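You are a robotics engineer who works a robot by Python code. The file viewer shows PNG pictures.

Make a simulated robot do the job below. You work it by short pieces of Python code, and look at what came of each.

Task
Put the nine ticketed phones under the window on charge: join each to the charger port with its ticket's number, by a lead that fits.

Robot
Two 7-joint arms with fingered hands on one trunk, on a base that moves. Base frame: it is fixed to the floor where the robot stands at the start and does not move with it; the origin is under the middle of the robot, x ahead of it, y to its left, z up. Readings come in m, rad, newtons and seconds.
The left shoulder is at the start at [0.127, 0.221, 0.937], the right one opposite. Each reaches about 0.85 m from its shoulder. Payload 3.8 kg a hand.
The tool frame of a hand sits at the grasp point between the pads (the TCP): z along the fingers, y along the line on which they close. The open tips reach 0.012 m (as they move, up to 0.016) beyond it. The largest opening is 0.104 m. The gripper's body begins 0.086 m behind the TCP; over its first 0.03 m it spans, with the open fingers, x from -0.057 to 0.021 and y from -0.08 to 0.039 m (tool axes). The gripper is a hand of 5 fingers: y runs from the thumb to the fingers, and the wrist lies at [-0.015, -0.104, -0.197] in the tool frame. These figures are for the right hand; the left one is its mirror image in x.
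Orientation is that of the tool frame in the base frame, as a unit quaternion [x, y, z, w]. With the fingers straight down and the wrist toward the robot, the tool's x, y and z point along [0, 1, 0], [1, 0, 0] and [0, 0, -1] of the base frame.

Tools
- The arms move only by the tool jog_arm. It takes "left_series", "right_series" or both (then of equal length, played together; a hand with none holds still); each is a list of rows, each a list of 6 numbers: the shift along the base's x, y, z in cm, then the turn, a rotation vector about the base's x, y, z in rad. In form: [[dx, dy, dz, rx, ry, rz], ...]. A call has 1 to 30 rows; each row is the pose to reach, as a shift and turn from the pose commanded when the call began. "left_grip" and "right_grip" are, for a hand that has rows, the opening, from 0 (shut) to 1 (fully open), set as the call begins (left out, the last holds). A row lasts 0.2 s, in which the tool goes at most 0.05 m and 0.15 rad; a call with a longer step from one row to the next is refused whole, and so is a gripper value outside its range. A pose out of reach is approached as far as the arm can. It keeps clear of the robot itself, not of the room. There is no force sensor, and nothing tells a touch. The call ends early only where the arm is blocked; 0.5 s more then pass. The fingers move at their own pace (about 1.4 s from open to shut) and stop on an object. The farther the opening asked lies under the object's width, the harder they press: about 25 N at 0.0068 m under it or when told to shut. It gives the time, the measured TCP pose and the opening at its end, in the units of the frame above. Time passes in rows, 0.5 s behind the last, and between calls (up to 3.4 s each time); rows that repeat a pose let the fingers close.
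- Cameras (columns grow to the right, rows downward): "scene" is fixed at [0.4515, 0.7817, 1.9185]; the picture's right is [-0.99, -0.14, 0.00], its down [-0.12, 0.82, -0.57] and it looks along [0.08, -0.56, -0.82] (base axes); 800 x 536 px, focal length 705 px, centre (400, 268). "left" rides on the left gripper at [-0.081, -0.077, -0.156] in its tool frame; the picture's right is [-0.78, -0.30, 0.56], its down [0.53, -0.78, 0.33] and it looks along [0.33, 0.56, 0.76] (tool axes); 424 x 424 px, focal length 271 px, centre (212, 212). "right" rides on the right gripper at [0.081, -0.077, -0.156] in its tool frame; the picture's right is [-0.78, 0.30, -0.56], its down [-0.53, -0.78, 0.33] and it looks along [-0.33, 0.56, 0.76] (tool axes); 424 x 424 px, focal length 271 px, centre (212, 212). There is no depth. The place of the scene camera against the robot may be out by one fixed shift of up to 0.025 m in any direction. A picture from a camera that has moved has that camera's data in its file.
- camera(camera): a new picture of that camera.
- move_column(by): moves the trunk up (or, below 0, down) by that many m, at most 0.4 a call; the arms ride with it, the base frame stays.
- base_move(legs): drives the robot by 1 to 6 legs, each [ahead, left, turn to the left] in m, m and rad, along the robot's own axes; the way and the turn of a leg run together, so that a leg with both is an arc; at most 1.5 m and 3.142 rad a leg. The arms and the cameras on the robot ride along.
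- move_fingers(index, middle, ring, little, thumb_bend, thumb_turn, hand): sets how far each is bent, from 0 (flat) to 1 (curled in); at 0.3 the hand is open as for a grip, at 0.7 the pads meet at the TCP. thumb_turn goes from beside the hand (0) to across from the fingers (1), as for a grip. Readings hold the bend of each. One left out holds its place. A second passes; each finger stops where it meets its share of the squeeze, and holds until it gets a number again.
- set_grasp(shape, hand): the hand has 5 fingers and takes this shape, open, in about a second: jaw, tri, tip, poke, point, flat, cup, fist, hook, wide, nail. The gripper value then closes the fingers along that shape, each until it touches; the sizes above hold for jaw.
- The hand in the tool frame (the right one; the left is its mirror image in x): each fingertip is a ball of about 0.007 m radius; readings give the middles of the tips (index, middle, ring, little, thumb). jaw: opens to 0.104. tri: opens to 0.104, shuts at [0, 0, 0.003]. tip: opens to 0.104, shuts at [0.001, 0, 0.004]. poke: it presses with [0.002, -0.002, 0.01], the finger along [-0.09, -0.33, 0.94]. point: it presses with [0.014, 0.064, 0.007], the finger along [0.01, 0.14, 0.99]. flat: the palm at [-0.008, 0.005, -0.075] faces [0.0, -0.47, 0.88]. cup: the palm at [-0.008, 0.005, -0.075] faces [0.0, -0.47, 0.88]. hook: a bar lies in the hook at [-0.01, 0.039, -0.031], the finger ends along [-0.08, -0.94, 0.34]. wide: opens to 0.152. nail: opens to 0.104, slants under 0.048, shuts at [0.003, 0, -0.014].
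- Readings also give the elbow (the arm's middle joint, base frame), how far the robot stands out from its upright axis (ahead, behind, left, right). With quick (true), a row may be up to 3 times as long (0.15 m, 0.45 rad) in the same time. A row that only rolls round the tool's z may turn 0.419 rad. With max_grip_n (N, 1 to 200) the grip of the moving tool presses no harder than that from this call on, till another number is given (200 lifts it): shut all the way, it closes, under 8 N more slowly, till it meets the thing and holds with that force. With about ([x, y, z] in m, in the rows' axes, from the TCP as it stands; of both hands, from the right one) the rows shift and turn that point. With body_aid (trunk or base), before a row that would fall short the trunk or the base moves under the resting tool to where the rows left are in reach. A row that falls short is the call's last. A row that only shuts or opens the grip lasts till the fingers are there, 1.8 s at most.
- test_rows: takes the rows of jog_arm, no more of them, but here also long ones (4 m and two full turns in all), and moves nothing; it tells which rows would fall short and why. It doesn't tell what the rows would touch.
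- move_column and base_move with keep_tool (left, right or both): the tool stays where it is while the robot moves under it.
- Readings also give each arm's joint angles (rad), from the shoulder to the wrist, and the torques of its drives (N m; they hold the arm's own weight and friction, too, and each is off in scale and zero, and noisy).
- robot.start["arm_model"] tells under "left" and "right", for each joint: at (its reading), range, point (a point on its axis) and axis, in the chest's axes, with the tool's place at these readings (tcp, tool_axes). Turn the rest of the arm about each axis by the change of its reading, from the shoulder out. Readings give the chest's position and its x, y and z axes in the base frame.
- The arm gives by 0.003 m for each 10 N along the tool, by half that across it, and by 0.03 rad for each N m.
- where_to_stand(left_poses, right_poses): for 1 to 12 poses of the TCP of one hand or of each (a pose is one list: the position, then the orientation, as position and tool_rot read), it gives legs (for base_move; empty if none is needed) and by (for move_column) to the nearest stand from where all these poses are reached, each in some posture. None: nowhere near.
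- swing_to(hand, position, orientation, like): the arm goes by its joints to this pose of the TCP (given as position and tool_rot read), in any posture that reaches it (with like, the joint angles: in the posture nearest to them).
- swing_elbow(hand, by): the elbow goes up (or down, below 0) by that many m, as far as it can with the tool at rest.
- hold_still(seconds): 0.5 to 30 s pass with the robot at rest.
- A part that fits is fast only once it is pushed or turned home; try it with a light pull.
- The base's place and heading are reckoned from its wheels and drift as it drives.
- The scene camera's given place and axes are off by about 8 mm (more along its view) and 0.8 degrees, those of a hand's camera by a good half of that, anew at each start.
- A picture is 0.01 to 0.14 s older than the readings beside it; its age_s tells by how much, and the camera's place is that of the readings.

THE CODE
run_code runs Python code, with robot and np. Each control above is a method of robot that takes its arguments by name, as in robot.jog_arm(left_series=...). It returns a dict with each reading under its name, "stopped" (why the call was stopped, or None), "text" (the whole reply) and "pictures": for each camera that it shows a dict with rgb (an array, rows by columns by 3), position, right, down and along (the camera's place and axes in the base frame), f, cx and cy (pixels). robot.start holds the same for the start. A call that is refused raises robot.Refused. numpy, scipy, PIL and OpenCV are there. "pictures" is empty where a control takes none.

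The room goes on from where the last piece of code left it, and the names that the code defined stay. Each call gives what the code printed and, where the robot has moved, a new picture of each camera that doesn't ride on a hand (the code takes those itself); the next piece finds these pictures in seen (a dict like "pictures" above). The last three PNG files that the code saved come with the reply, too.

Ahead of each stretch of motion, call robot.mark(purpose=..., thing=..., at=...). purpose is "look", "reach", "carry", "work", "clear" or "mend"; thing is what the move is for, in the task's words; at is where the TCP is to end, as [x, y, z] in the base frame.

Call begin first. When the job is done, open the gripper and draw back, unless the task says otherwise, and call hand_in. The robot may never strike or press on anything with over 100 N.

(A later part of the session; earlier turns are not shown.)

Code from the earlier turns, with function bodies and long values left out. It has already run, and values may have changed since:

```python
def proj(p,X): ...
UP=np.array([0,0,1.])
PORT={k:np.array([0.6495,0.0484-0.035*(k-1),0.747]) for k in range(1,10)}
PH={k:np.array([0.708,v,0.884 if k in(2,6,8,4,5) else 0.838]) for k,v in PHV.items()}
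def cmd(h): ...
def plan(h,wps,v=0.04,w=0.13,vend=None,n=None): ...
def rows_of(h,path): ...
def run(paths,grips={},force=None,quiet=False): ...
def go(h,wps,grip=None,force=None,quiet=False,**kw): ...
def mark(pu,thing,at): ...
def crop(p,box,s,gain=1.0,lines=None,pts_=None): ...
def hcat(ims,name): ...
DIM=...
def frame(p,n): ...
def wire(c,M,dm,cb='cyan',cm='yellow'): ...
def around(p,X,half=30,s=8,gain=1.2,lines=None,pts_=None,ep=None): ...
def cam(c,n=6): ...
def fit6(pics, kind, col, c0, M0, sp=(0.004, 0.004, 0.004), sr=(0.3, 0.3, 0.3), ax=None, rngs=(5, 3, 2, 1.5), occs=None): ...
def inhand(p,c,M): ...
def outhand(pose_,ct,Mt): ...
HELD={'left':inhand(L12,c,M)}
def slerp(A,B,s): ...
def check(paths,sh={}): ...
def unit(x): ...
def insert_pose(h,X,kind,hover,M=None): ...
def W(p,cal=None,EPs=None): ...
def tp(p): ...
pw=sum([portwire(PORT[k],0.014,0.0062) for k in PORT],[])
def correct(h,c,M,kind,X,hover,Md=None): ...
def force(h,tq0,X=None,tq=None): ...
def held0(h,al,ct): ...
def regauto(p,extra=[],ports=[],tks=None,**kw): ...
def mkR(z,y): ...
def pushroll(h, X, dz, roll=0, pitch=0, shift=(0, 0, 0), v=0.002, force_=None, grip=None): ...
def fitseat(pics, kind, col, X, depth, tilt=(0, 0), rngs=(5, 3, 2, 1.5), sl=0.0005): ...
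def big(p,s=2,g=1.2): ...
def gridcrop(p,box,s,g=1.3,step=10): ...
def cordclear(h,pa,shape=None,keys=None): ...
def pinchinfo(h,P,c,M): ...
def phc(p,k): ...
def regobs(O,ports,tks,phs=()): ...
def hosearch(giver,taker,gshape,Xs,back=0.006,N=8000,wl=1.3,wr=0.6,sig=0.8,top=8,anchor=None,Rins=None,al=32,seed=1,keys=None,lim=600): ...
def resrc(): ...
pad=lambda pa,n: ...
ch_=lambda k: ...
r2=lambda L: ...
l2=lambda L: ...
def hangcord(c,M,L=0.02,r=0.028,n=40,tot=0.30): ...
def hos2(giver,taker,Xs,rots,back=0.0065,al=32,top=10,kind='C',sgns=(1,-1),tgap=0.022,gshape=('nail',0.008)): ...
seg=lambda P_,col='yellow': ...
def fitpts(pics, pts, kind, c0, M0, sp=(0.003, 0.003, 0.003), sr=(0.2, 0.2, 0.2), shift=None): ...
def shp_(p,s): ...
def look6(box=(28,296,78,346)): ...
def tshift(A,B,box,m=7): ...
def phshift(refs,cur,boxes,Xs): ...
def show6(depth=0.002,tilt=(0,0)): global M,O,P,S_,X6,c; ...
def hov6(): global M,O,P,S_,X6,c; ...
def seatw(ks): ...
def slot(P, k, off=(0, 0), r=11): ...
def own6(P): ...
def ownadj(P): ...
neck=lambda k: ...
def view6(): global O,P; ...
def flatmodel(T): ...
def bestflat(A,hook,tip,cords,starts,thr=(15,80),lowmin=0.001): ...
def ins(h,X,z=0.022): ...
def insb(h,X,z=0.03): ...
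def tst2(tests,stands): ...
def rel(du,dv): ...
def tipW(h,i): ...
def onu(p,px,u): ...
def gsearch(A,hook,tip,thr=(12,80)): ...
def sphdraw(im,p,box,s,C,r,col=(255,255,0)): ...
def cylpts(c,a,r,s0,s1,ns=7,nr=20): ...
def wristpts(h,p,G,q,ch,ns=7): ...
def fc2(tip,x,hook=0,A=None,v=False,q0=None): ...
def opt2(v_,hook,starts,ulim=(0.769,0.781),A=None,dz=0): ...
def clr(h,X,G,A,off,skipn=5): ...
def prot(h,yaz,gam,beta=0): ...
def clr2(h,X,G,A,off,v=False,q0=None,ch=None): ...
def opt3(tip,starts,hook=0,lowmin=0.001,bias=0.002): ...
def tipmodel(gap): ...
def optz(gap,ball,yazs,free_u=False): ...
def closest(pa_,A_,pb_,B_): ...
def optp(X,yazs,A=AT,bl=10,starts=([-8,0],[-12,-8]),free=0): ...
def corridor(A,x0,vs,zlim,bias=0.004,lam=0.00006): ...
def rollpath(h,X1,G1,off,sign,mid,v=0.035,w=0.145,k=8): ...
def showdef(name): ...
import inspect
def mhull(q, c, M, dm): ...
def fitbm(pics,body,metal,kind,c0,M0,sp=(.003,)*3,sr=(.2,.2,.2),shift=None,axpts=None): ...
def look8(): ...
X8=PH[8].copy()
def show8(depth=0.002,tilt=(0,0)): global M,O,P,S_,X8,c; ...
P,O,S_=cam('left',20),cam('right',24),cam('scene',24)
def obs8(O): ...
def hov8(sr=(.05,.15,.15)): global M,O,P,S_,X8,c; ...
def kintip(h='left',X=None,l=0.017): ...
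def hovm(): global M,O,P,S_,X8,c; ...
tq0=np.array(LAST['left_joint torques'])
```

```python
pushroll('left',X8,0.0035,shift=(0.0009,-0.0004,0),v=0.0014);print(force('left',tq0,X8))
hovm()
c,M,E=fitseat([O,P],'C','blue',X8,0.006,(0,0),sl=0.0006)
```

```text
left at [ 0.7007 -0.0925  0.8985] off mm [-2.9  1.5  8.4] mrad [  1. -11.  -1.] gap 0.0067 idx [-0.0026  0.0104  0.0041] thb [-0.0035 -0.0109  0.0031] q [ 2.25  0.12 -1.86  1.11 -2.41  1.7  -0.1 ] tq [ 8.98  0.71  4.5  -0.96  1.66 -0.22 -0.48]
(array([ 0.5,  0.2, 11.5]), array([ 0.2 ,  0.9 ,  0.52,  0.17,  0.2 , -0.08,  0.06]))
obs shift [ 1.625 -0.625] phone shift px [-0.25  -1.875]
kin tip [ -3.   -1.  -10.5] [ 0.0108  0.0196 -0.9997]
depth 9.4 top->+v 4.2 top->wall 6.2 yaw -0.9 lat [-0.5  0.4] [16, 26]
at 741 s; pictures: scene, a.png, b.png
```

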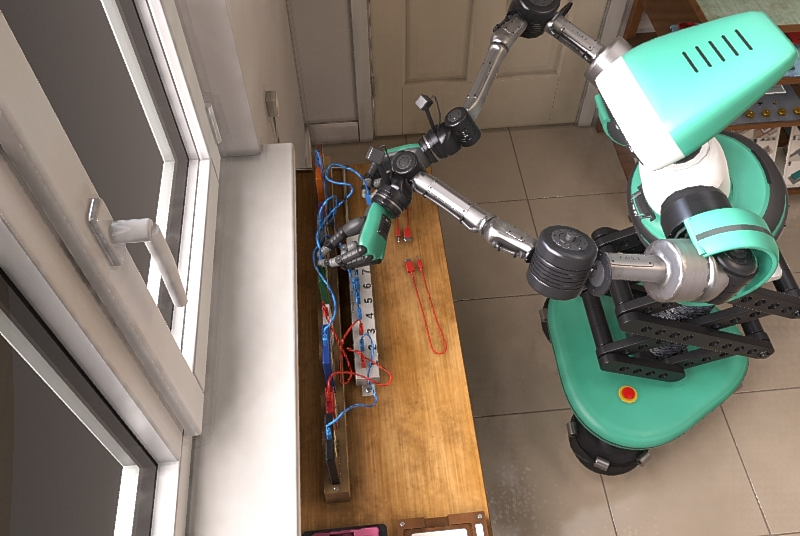

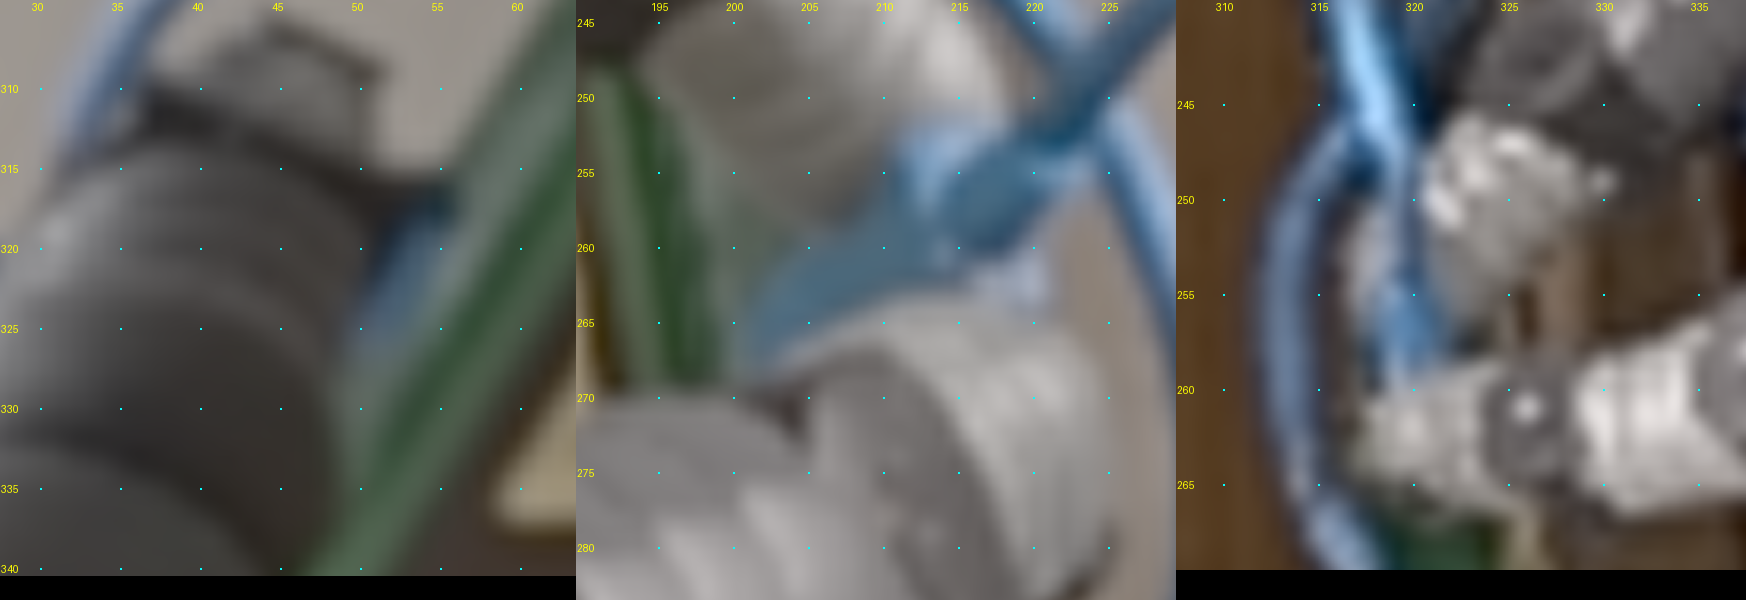

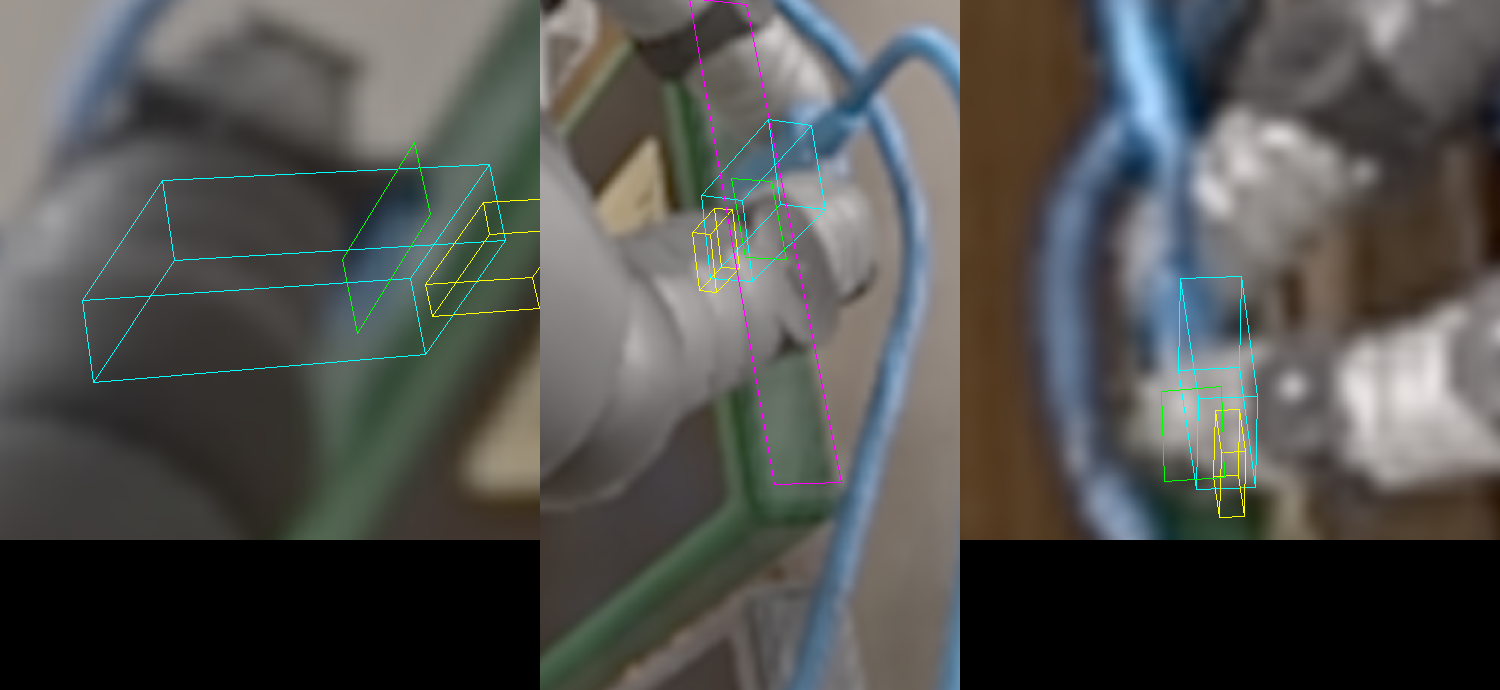

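```python
t,Rt=cmd('left');O1=O
go('left',[(t+UP*0.016+np.array([-0.0025,0.001,0]),Rt)],v=0.004)
print(force('left',tq0,X8))
hovm()
```

```text
left at [ 0.7027 -0.0948  0.9068] off mm [ 1.7 -1.9  0.7] mrad [-5.  1. -2.] gap 0.0065 idx [-0.0026  0.0104  0.0041] thb [ 0.0004 -0.0099  0.002 ] q [ 2.26  0.12 -1.85  1.11 -2.39  1.71 -0.12] tq [18.39  1.29  6.51 -3.37 -1.77  0.29 -0.02]
(array([-0.2, -0.9, -2.7]), array([-0.07,  0.31,  0.12,  0.16, -0.05, -0.01, -0.04]))
obs shift [1.375 0.25 ] phone shift px [-4.375 -0.25 ]
kin tip [ 0.3 -3.3 -1.7] [-0.0008  0.0139 -0.9999]
at 742 s; pictures: scene, a.png, b.png
```

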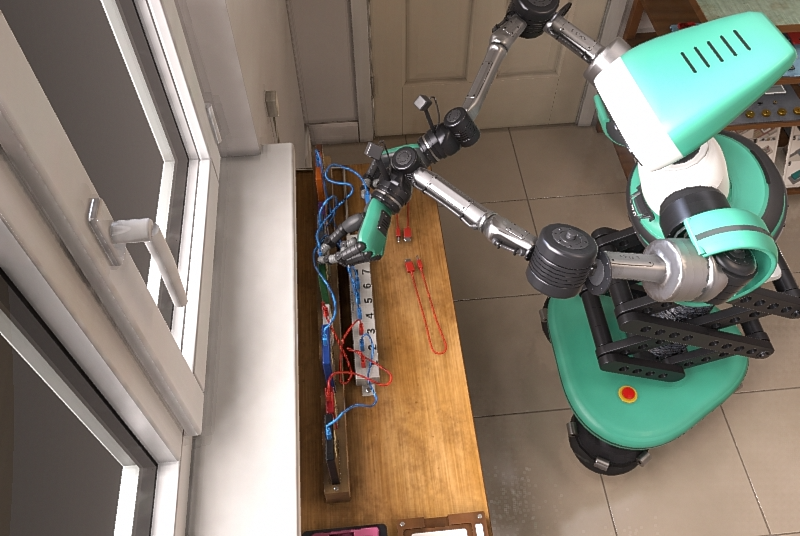

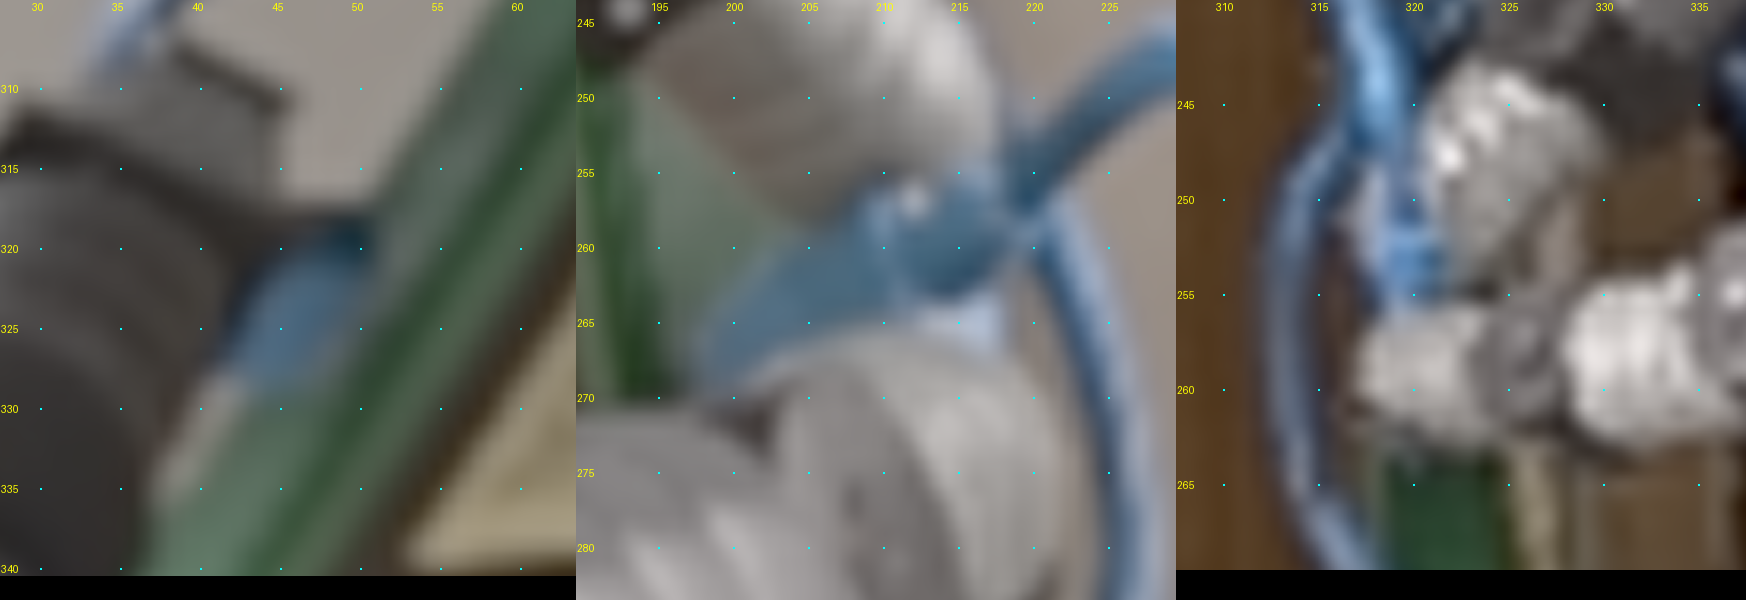

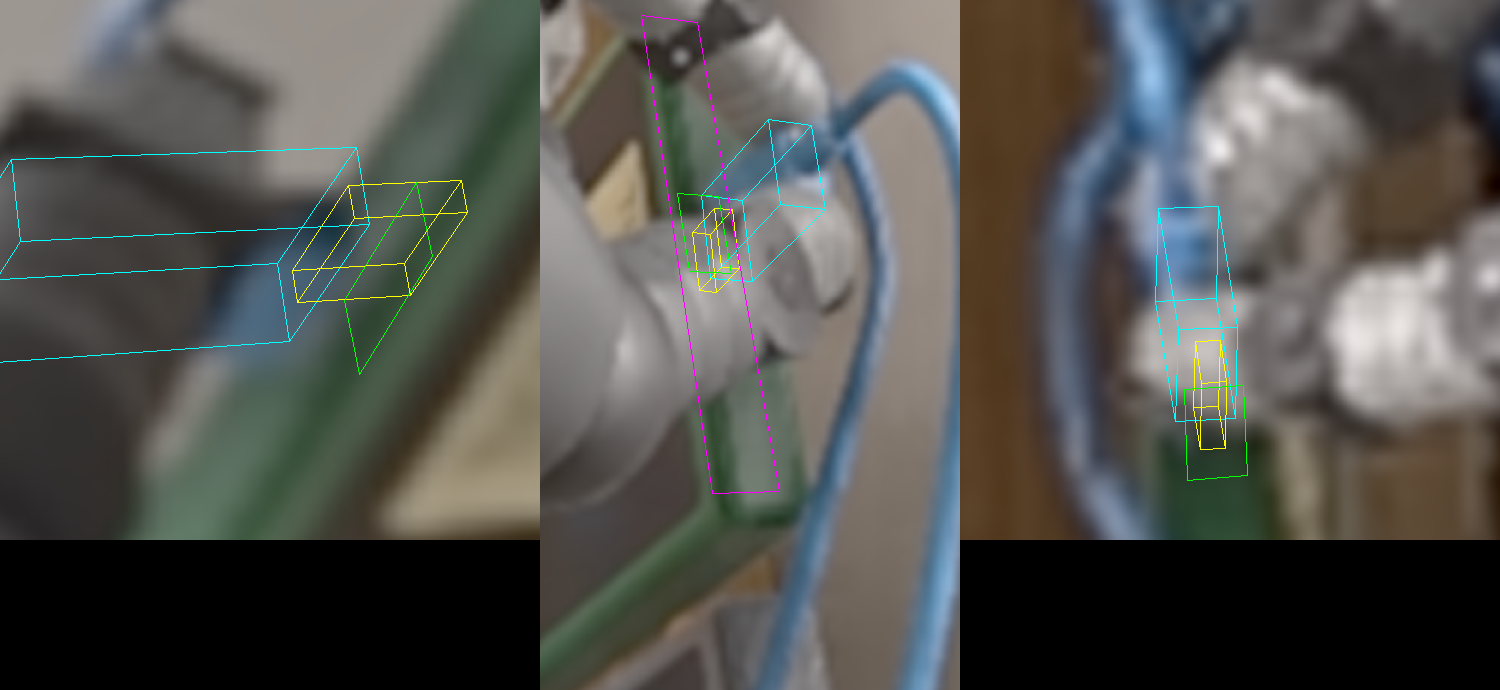

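```python
t,Rt=cmd('left');zl=Rt.apply([0,0,1]);tset=t+np.array([-0.0008,0.0008,-0.0065])
X=PORT[8];po,Ro=X+np.array([-0.092,0.18,0.047]),mkR([0.65,-0.71,-0.26],[0.6,0.68,-0.40])
paL=[(tset,Rt)]*2+plan('left',[(tset-zl*0.03+np.array([0,0.002,0]),Rt),(tset-zl*0.09+np.array([0,0.02,-0.01]),slerp(Rt,Ro,0.15)),((0.565,-0.015,0.88),slerp(Rt,Ro,0.7)),(po,Ro)],v=0.03,vend=0.02)[1:]
check({'left':paL},{'left':('tip',0.018),'right':('tip',0.012)});cordclear('left',paL,('tip',0.018));print(robot.test_rows(left_series=rows_of('left',paL))['text'][:200],len(paL))
PR=cam('right',16);S_=cam('scene',12)
c0,M0=outhand(tp(PR),*HELD['right'])
c,M,E,x=fit6([PR],'A','blue',c0,M0,sp=(.001,)*3,sr=(.08,.15,.08),rngs=(4,3,2,1.5));pinchinfo('right',PR,c,M)
hcat([around(PR,c,30,10,1.5,wire(c,M,DIM['A']),None,E[0]),around(PR,c,30,10,1.5),big(PR,1,1.4)],'a.png')
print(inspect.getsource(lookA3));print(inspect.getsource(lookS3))
```

```text
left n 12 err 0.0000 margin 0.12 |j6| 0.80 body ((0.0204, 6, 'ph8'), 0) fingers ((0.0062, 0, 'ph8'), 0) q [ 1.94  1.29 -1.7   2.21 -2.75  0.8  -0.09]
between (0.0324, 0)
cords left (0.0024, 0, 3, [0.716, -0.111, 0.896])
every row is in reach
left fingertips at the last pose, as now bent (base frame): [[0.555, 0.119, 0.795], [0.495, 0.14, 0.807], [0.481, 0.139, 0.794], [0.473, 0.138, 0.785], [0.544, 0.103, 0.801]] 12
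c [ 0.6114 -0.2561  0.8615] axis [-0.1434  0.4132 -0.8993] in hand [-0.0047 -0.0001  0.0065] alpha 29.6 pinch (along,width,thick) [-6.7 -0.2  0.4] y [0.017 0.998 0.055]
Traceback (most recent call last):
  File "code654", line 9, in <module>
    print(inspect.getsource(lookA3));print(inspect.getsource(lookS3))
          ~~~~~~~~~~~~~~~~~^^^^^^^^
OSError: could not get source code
at 742 s; pictures: scene, a.png
```

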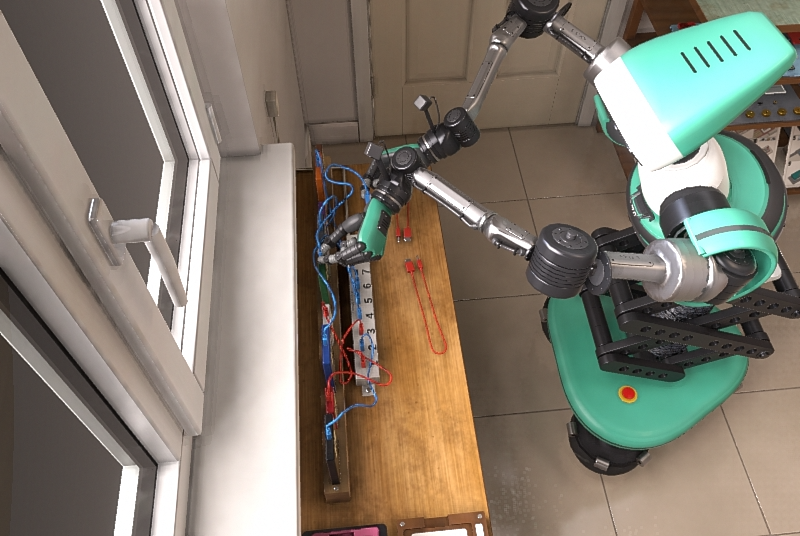

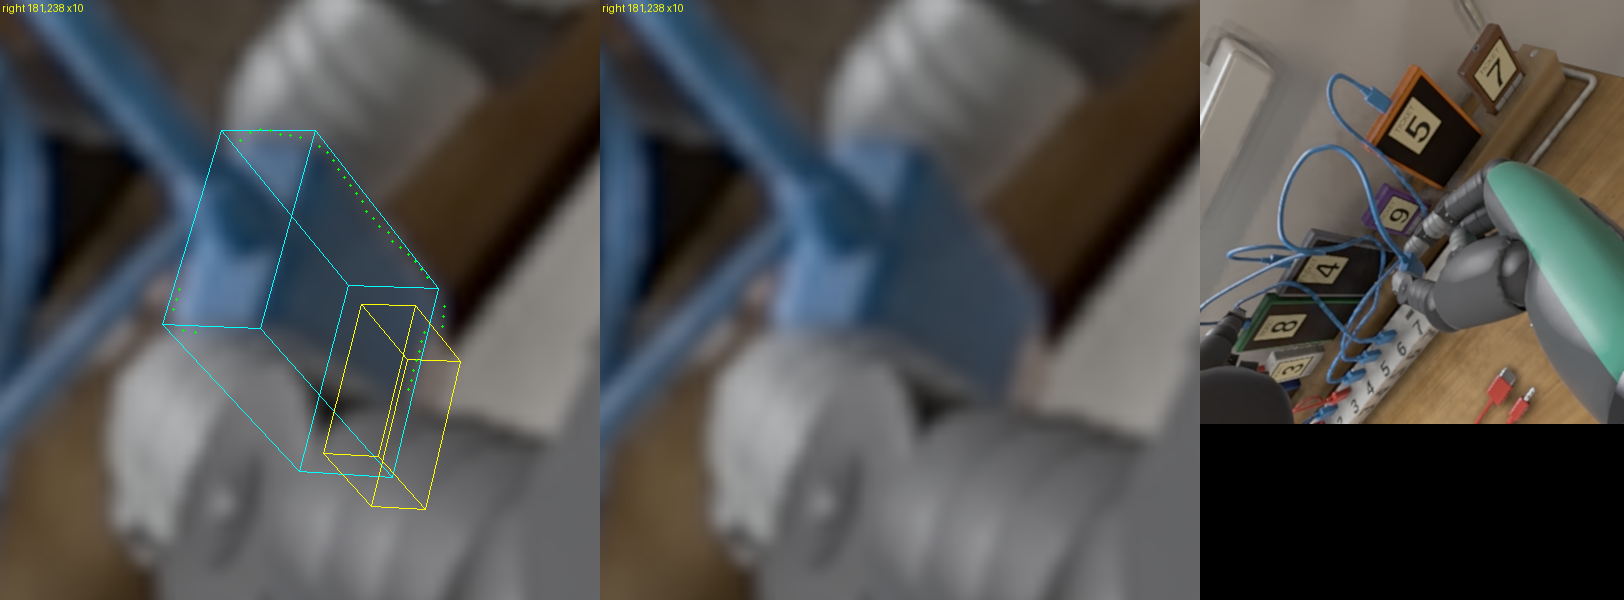

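```python
HELD['right']=held0('right',30,(0.0046,-0.0002,0.0065))
mark('clear','phone plug in phone 8',po)
go('left',[(tset,cmd('left')[1])],v=0.004,quiet=True)
run({'left':paL[:5]},{'left':0.2})
hovm()
c,M,E=fitseat([O,P],'C','blue',X8,0.007,(0,0),sl=0.0006)
hcat([crop(O,(20,298,70,348),13,1.8,wire(c,M,DIM['C'])),gridcrop(O,(20,298,70,348),13,1.8,5),around(P,c,36,9,1.6)],'a.png')
hcat([big(P,2,1.4),big(O,2,1.4)],'b.png')
ph,Gh=insert_pose('right',PORT[8],'A',0.006);t,Rt=cmd('right')
paR=plan('right',[(np.array([0.60,-0.225,0.835]),slerp(Rt,Gh,0.7)),(ph+np.array([-0.015,0,0.006]),Gh),(ph,Gh)],v=0.02,w=0.11,vend=0.008)
pL=plan('left',[((0.565,-0.015,0.88),slerp(cmd('left')[1],Ro,0.65)),(po,Ro)],v=0.03,vend=0.02)
check({'left':pL,'right':paR},{'left':('tip',0.018),'right':('tip',0.012)});cordclear('right',paR+[(ph-UP*0.015,Gh)],('tip',0.012));cordclear('left',pL)
n=max(len(pL),len(paR));print(robot.test_rows(left_series=rows_of('left',pad(pL,n)),right_series=rows_of('right',pad(paR,n)))['text'][:100],len(pL),len(paR))
```

```text
left at [ 0.6092 -0.0727  0.9274] off mm [ 1.2  0.2 -0.8] mrad [ 1. -2. -0.] gap 0.0198 idx [-0.0005  0.018   0.0046] thb [-0.0002 -0.0182  0.0036] q [ 2.43  0.51 -1.84  1.78 -2.31  1.74  0.03] tq [14.11 -0.6   8.14 -3.59 -1.12  0.31 -0.08]
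obs shift [0.625 0.125] phone shift px [-0.125  0.   ]
kin tip [-92.2  16.   19.2] [ 0.0079 -0.0801 -0.9968]
depth 4.5 top->+v -2.9 top->wall -2.3 yaw -5.2 lat [0.1 0. ] [44, 44]
left n 12 err 0.0000 margin 0.12 |j6| 0.80 body ((0.0346, 8, 'table'), 7) fingers ((0.0579, 0, 'charger'), 7) q [ 1.77  1.29 -1.52  2.21 -2.73  0.82 -0.15]
right n 12 err 0.0000 margin 0.28 |j6| 0.91 body ((0.0152, 7, 'charger'), 11) fingers ((0.0245, 0, 'charger'), 11) q [ 2.19 -0.11 -2.05  1.17 -2.26  1.67  0.12]
between (0.0334, 11)
cords right (0.0181, 11, 3, [0.669, -0.173, 0.793])
cords left (0.0521, 7, 1, [0.625, 0.02, 0.777])
every row is in reach
left fingertips at the last pose, as now bent (base frame): [[0.557, 0.124, 0. 8 12
at 746 s; pictures: scene, a.png, b.png
```

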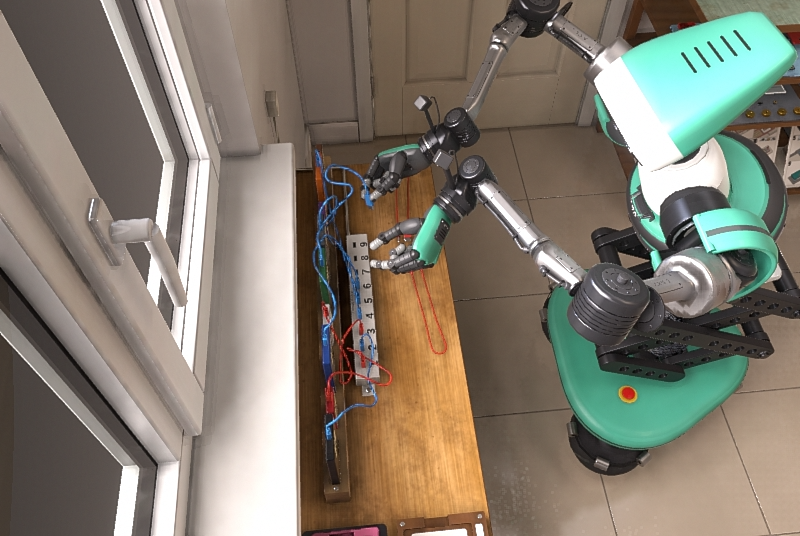

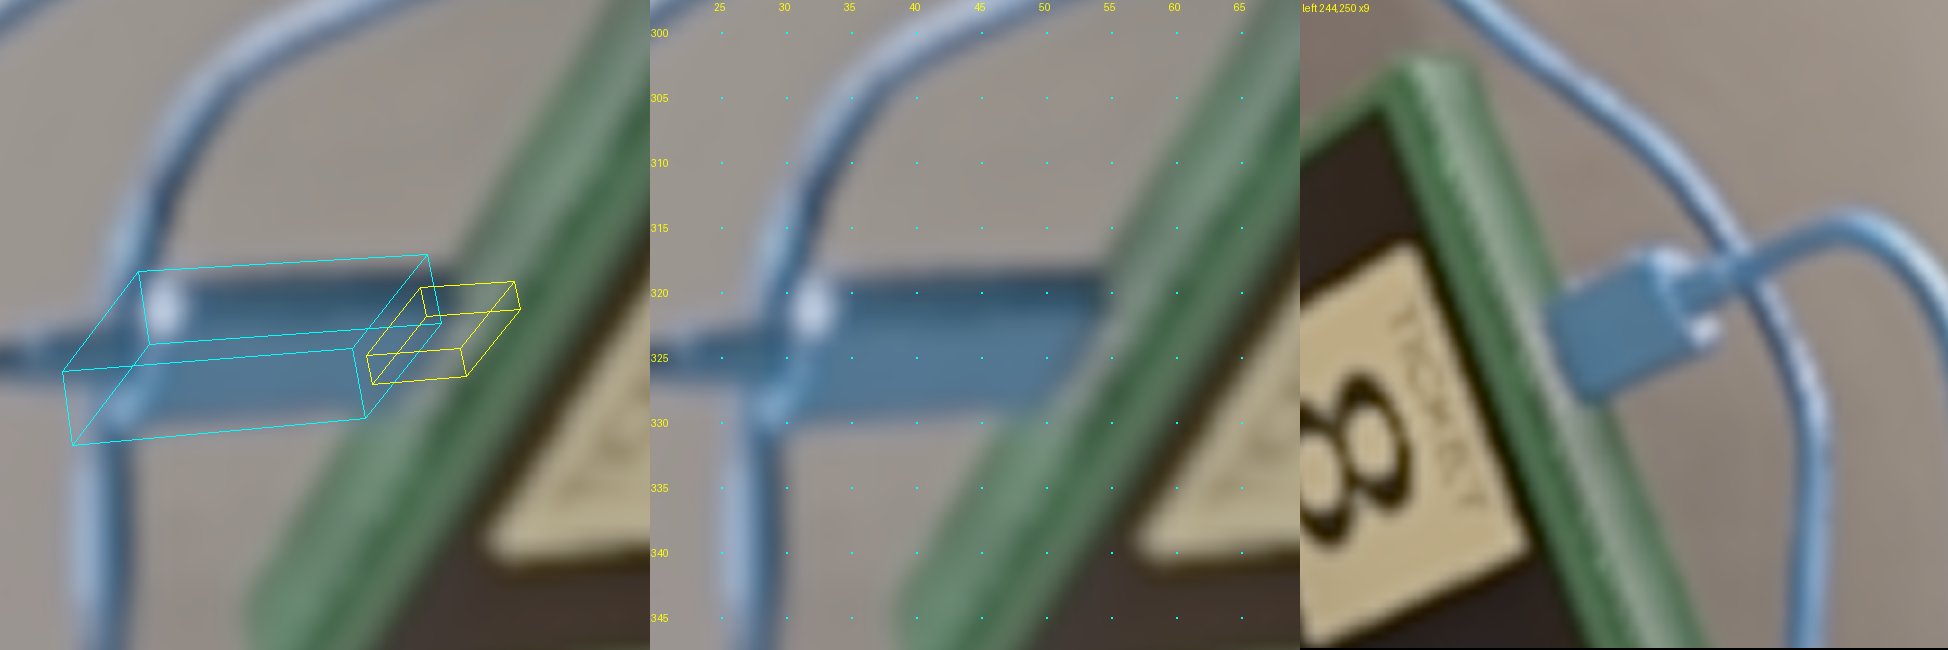

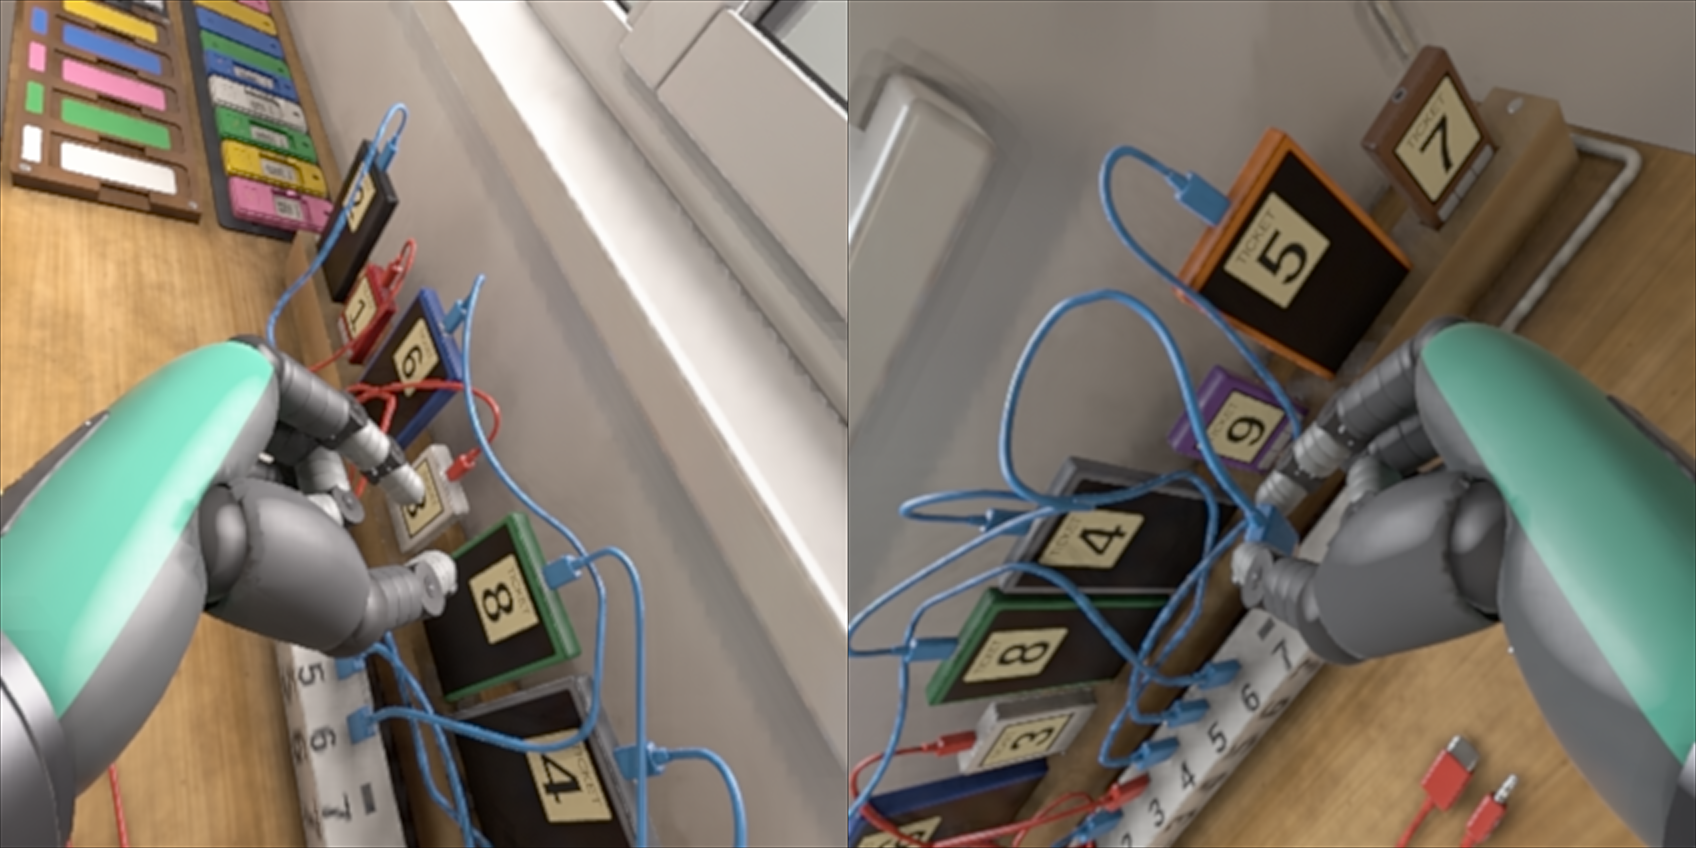

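```python
mark('carry','charger plug of the lead for phone 8 to port 8',ph)
run({'left':pL,'right':paR})
PL=cam('left',12);PR=cam('right',12)
hcat([big(PL,2,1.4),big(PR,2,1.4)],'a.png')
```

```text
left at [ 0.5562 -0.0206  0.7964] off mm [ 0.9 -3.3 -0.6] mrad [0. 3. 3.] gap 0.0198 idx [-0.0005  0.018   0.0046] thb [-0.0002 -0.0182  0.0036] q [ 2.23  1.26 -2.    2.22 -2.76  0.78  0.01] tq [10.11 -1.99  8.54 -0.53 -0.92 -0.14 -0.01]
right at [ 0.6442 -0.1953  0.7849] off mm [0.1 2.2 1.4] mrad [1. 4. 1.] gap 0.0138 idx [0.0011 0.0122 0.0037] thb [ 0.0008 -0.013   0.0019] q [ 2.17 -0.1  -2.02  1.17 -2.29  1.7   0.1 ] tq [15.65  0.01  5.15 -1.56 -0.8   0.47  0.02]
at 749 s; pictures: scene, a.png
```

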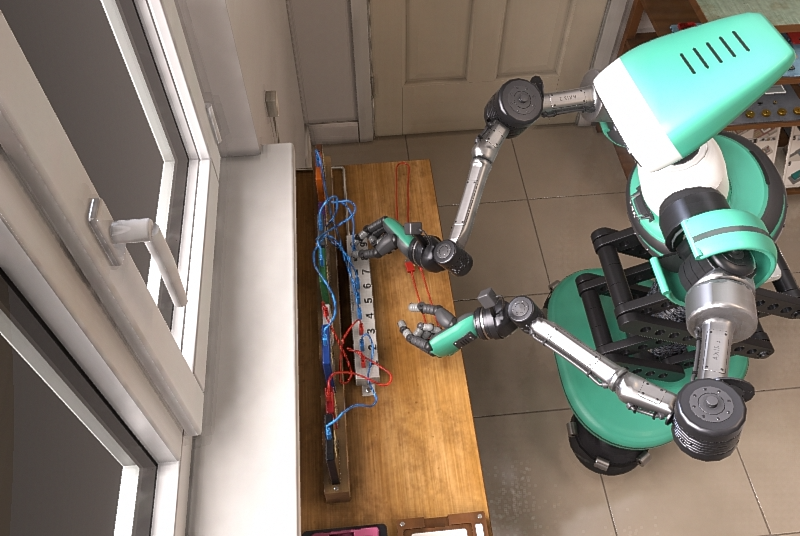

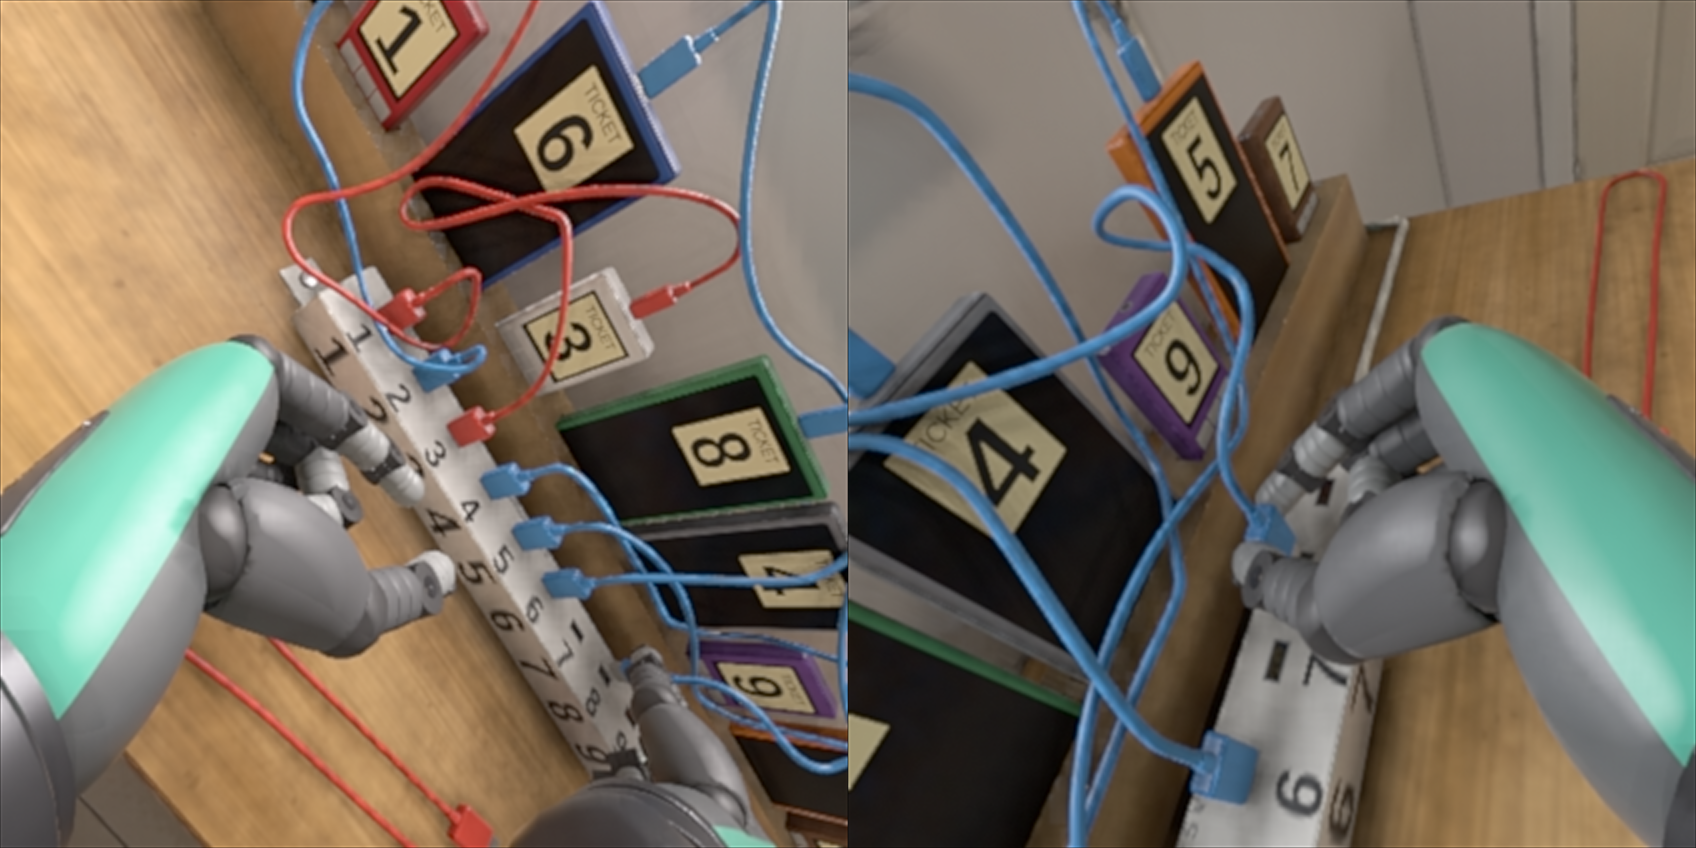

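```python
PL=cam('left',24);PR=cam('right',20)
regobs(PL,[7,8],[8,6,3])
OREF={k:PL[k] for k in PL}
s7=slot(PR,7);s9=proj(W(PR),PORT[9]);print(s7,proj(W(PR),PORT[7]),s9)
regauto(PR,extra=[(PORT[7],s7)],tks=[9,5,4]);ADJ=PR['adj']
c0,M0=outhand(tp(PR),*HELD['right']);print('kin',np.round(1e3*(c0+M0[:,0]*0.02025-PORT[8]),1))
ex=wire(c0,M0,DIM['A'])+pw
hcat([gridcrop(PL,(280,308,335,363),11,1.6,5),crop(PL,(280,308,335,363),11,1.6,ex),crop(PR,(170,230,260,345),6,1.7,ex)],'a.png')
```

```text
tickets [8, 6, 3]
reg left [-0.1 -0.9 -0.4  1.7  0.1  0.3] res px [ 0.  -0.  -0.1 -0.1  0.2  0.6 -0.1 -0.   0.  -0.7]
[214.0343 329.796 ] [214.1217 327.3373] [238.3107 243.7794]
tickets [9, 5, 4]
reg right [ 0.1 -0.7  0.2  3.2  0.2 -0. ] res px [-0.1 -0.3  0.  -0.1  0.1 -0.1 -0.   0.4]
kin [1.4 1.6 6.9]
at 749 s; pictures: a.png
```

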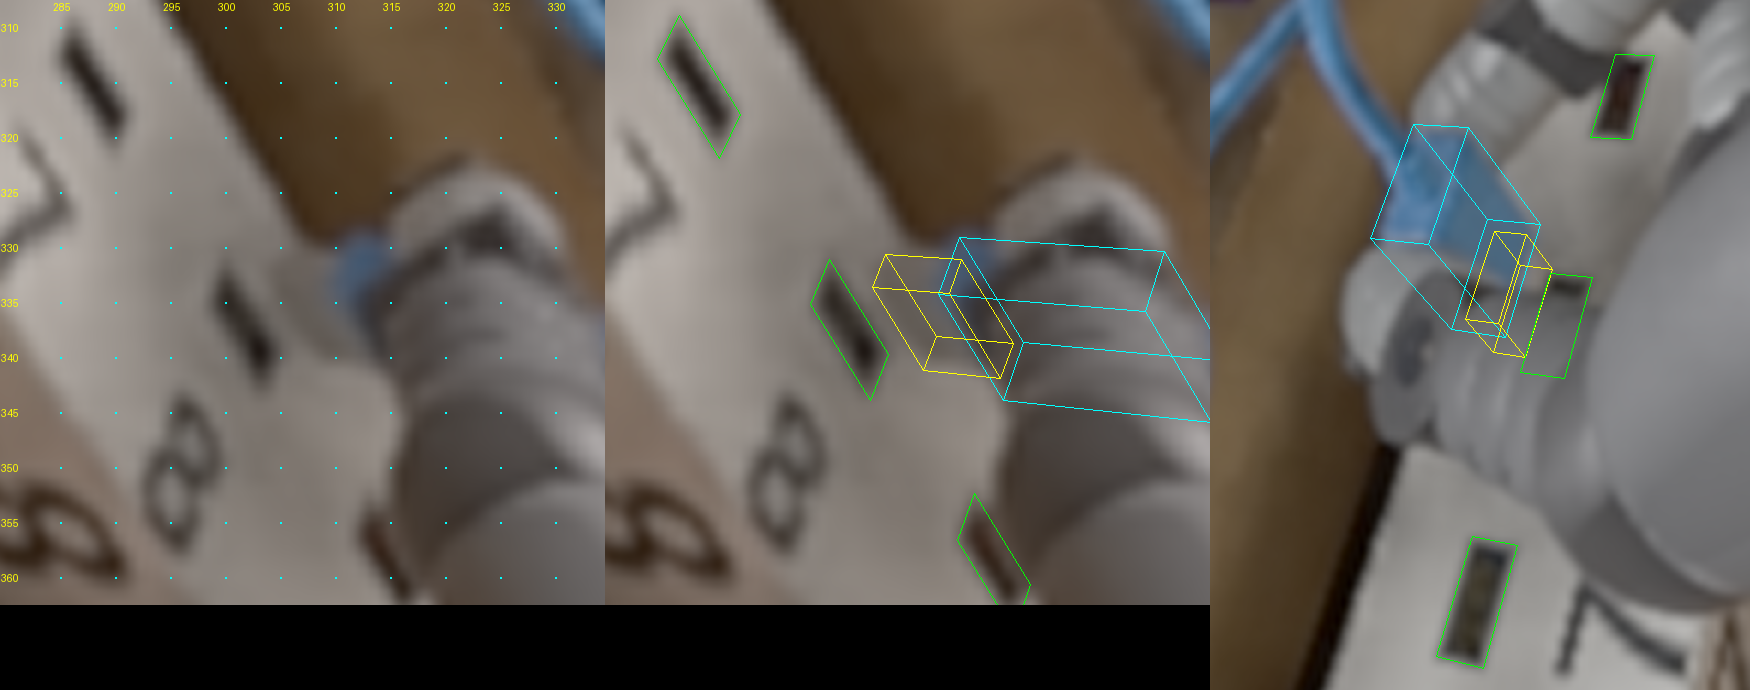

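```python
def own8(P):
    P['adj']=ADJ;a=slot(P,7);b=slot(P,9,r=7);print('slots',np.round(a,1),np.round(b,1),end=' ');regauto(P,extra=[(PORT[7],a),(PORT[9],b)],tks=[9,5,4])
c,M,P,O=lookA3('right',8,'blue',own8,sr=(.06,.1,.06))
hcat([gridcrop(P,(190,240,245,300),13,1.7,5),crop(P,(190,240,245,300),13,1.7,wire(c,M,DIM['A'])+pw)],'b.png')
```

```text
slots [214.  329.8] [236.3 243.8] tickets [9, 5, 4]
reg right [ 0.2 -0.7 -0.1  2.4  0.3  0.1] res px [-0.2 -0.6  1.7  1.5 -0.1 -0.2 -0.  -0.1  0.   0.2]
in hand [-0.0052  0.      0.0076] alpha 30.0 axis [-0.0024  0.0501 -0.9987] n [-0.9994 -0.0338  0.0007] tip mm [1.9 2.7 5.9] [9, 45]
at 749 s; pictures: a.png, b.png
```

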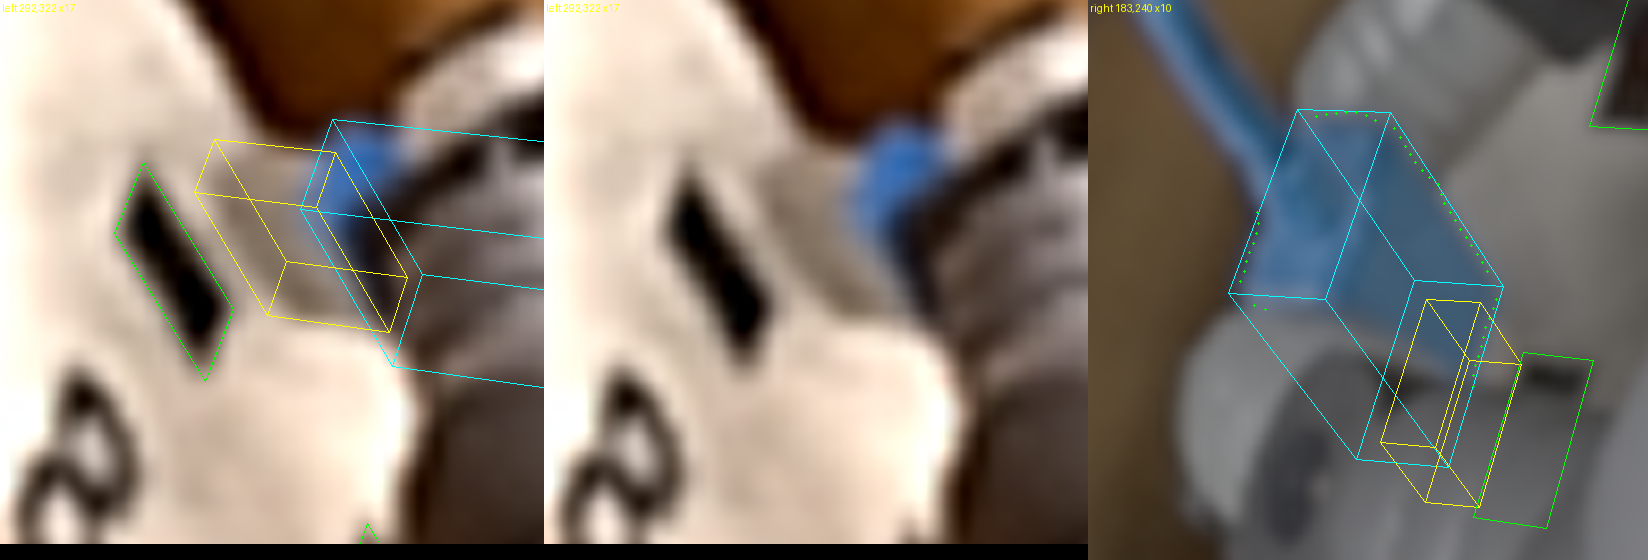

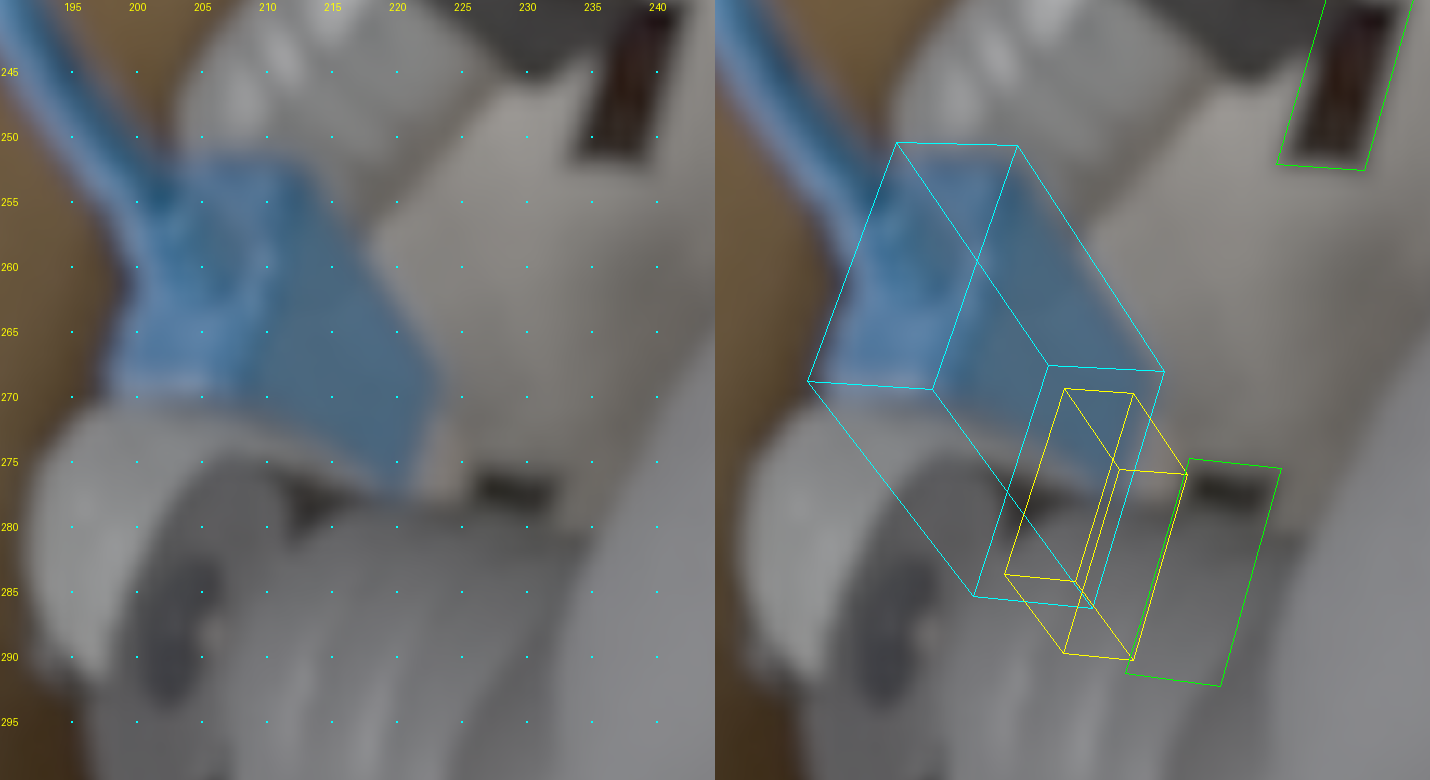

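```python
def own8(P):
    P['adj']=ADJ;a=slot(P,7);regauto(P,extra=[(PORT[7],a)],tks=[9,5,4])
Mx=frame(unit([-0.002,0.03,-1]),[-1,-0.02,0]);cx=c+np.array([-0.0002,-0.0003,0.0004])
HELD['right']=inhand(P,cx,Mx)
pt,Rt=correct('right',cx,Mx,'A',PORT[8]+np.array([-0.0003,0.0004,0]),0.0014)
mark('work','charger plug into port 8',pt-UP*0.009)
run({'right':plan('right',[(pt,Rt)],v=0.003)})
c,M,P,O=lookA3('right',8,'blue',own8);c0,M0=outhand(tp(P),*HELD['right']);print('kin',np.round(1e3*(c0+M0[:,0]*0.02025-PORT[8]),1),tshift(OREF,O,(275,308,295,335)))
hcat([gridcrop(P,(190,240,245,300),12,1.7,5),crop(P,(190,240,245,300),12,1.7,wire(c,M,DIM['A'])+pw),gridcrop(O,(290,320,320,350),18,1.7,5)],'b.png')
```

```text
right at [ 0.6444 -0.1966  0.7798] off mm [2.4 1.6 1.2] mrad [2. 1. 5.] gap 0.0138 idx [0.0011 0.0122 0.0037] thb [ 0.0008 -0.013   0.0019] q [ 2.11 -0.09 -1.96  1.15 -2.38  1.75  0.07] tq [14.79 -0.99  5.24 -0.79 -0.75  0.58  0.01]
tickets [9, 5, 4]
reg right [ 0.5 -0.7 -0.1  3.   0.5 -0.4] res px [ 0.  -0.2  0.1 -0.2  0.1 -0.1 -0.1  0.4]
in hand [-0.0052 -0.      0.0075] alpha 29.3 axis [-0.0085  0.0323 -0.9994] n [-0.9994 -0.0339  0.0074] tip mm [0.9 0.3 1.4] [3, 47]
kin [ 1.  -0.7  1.7] (array([-0.25, -0.25]), np.float32(0.9945024))
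at 750 s; pictures: scene, a.png, b.png
```

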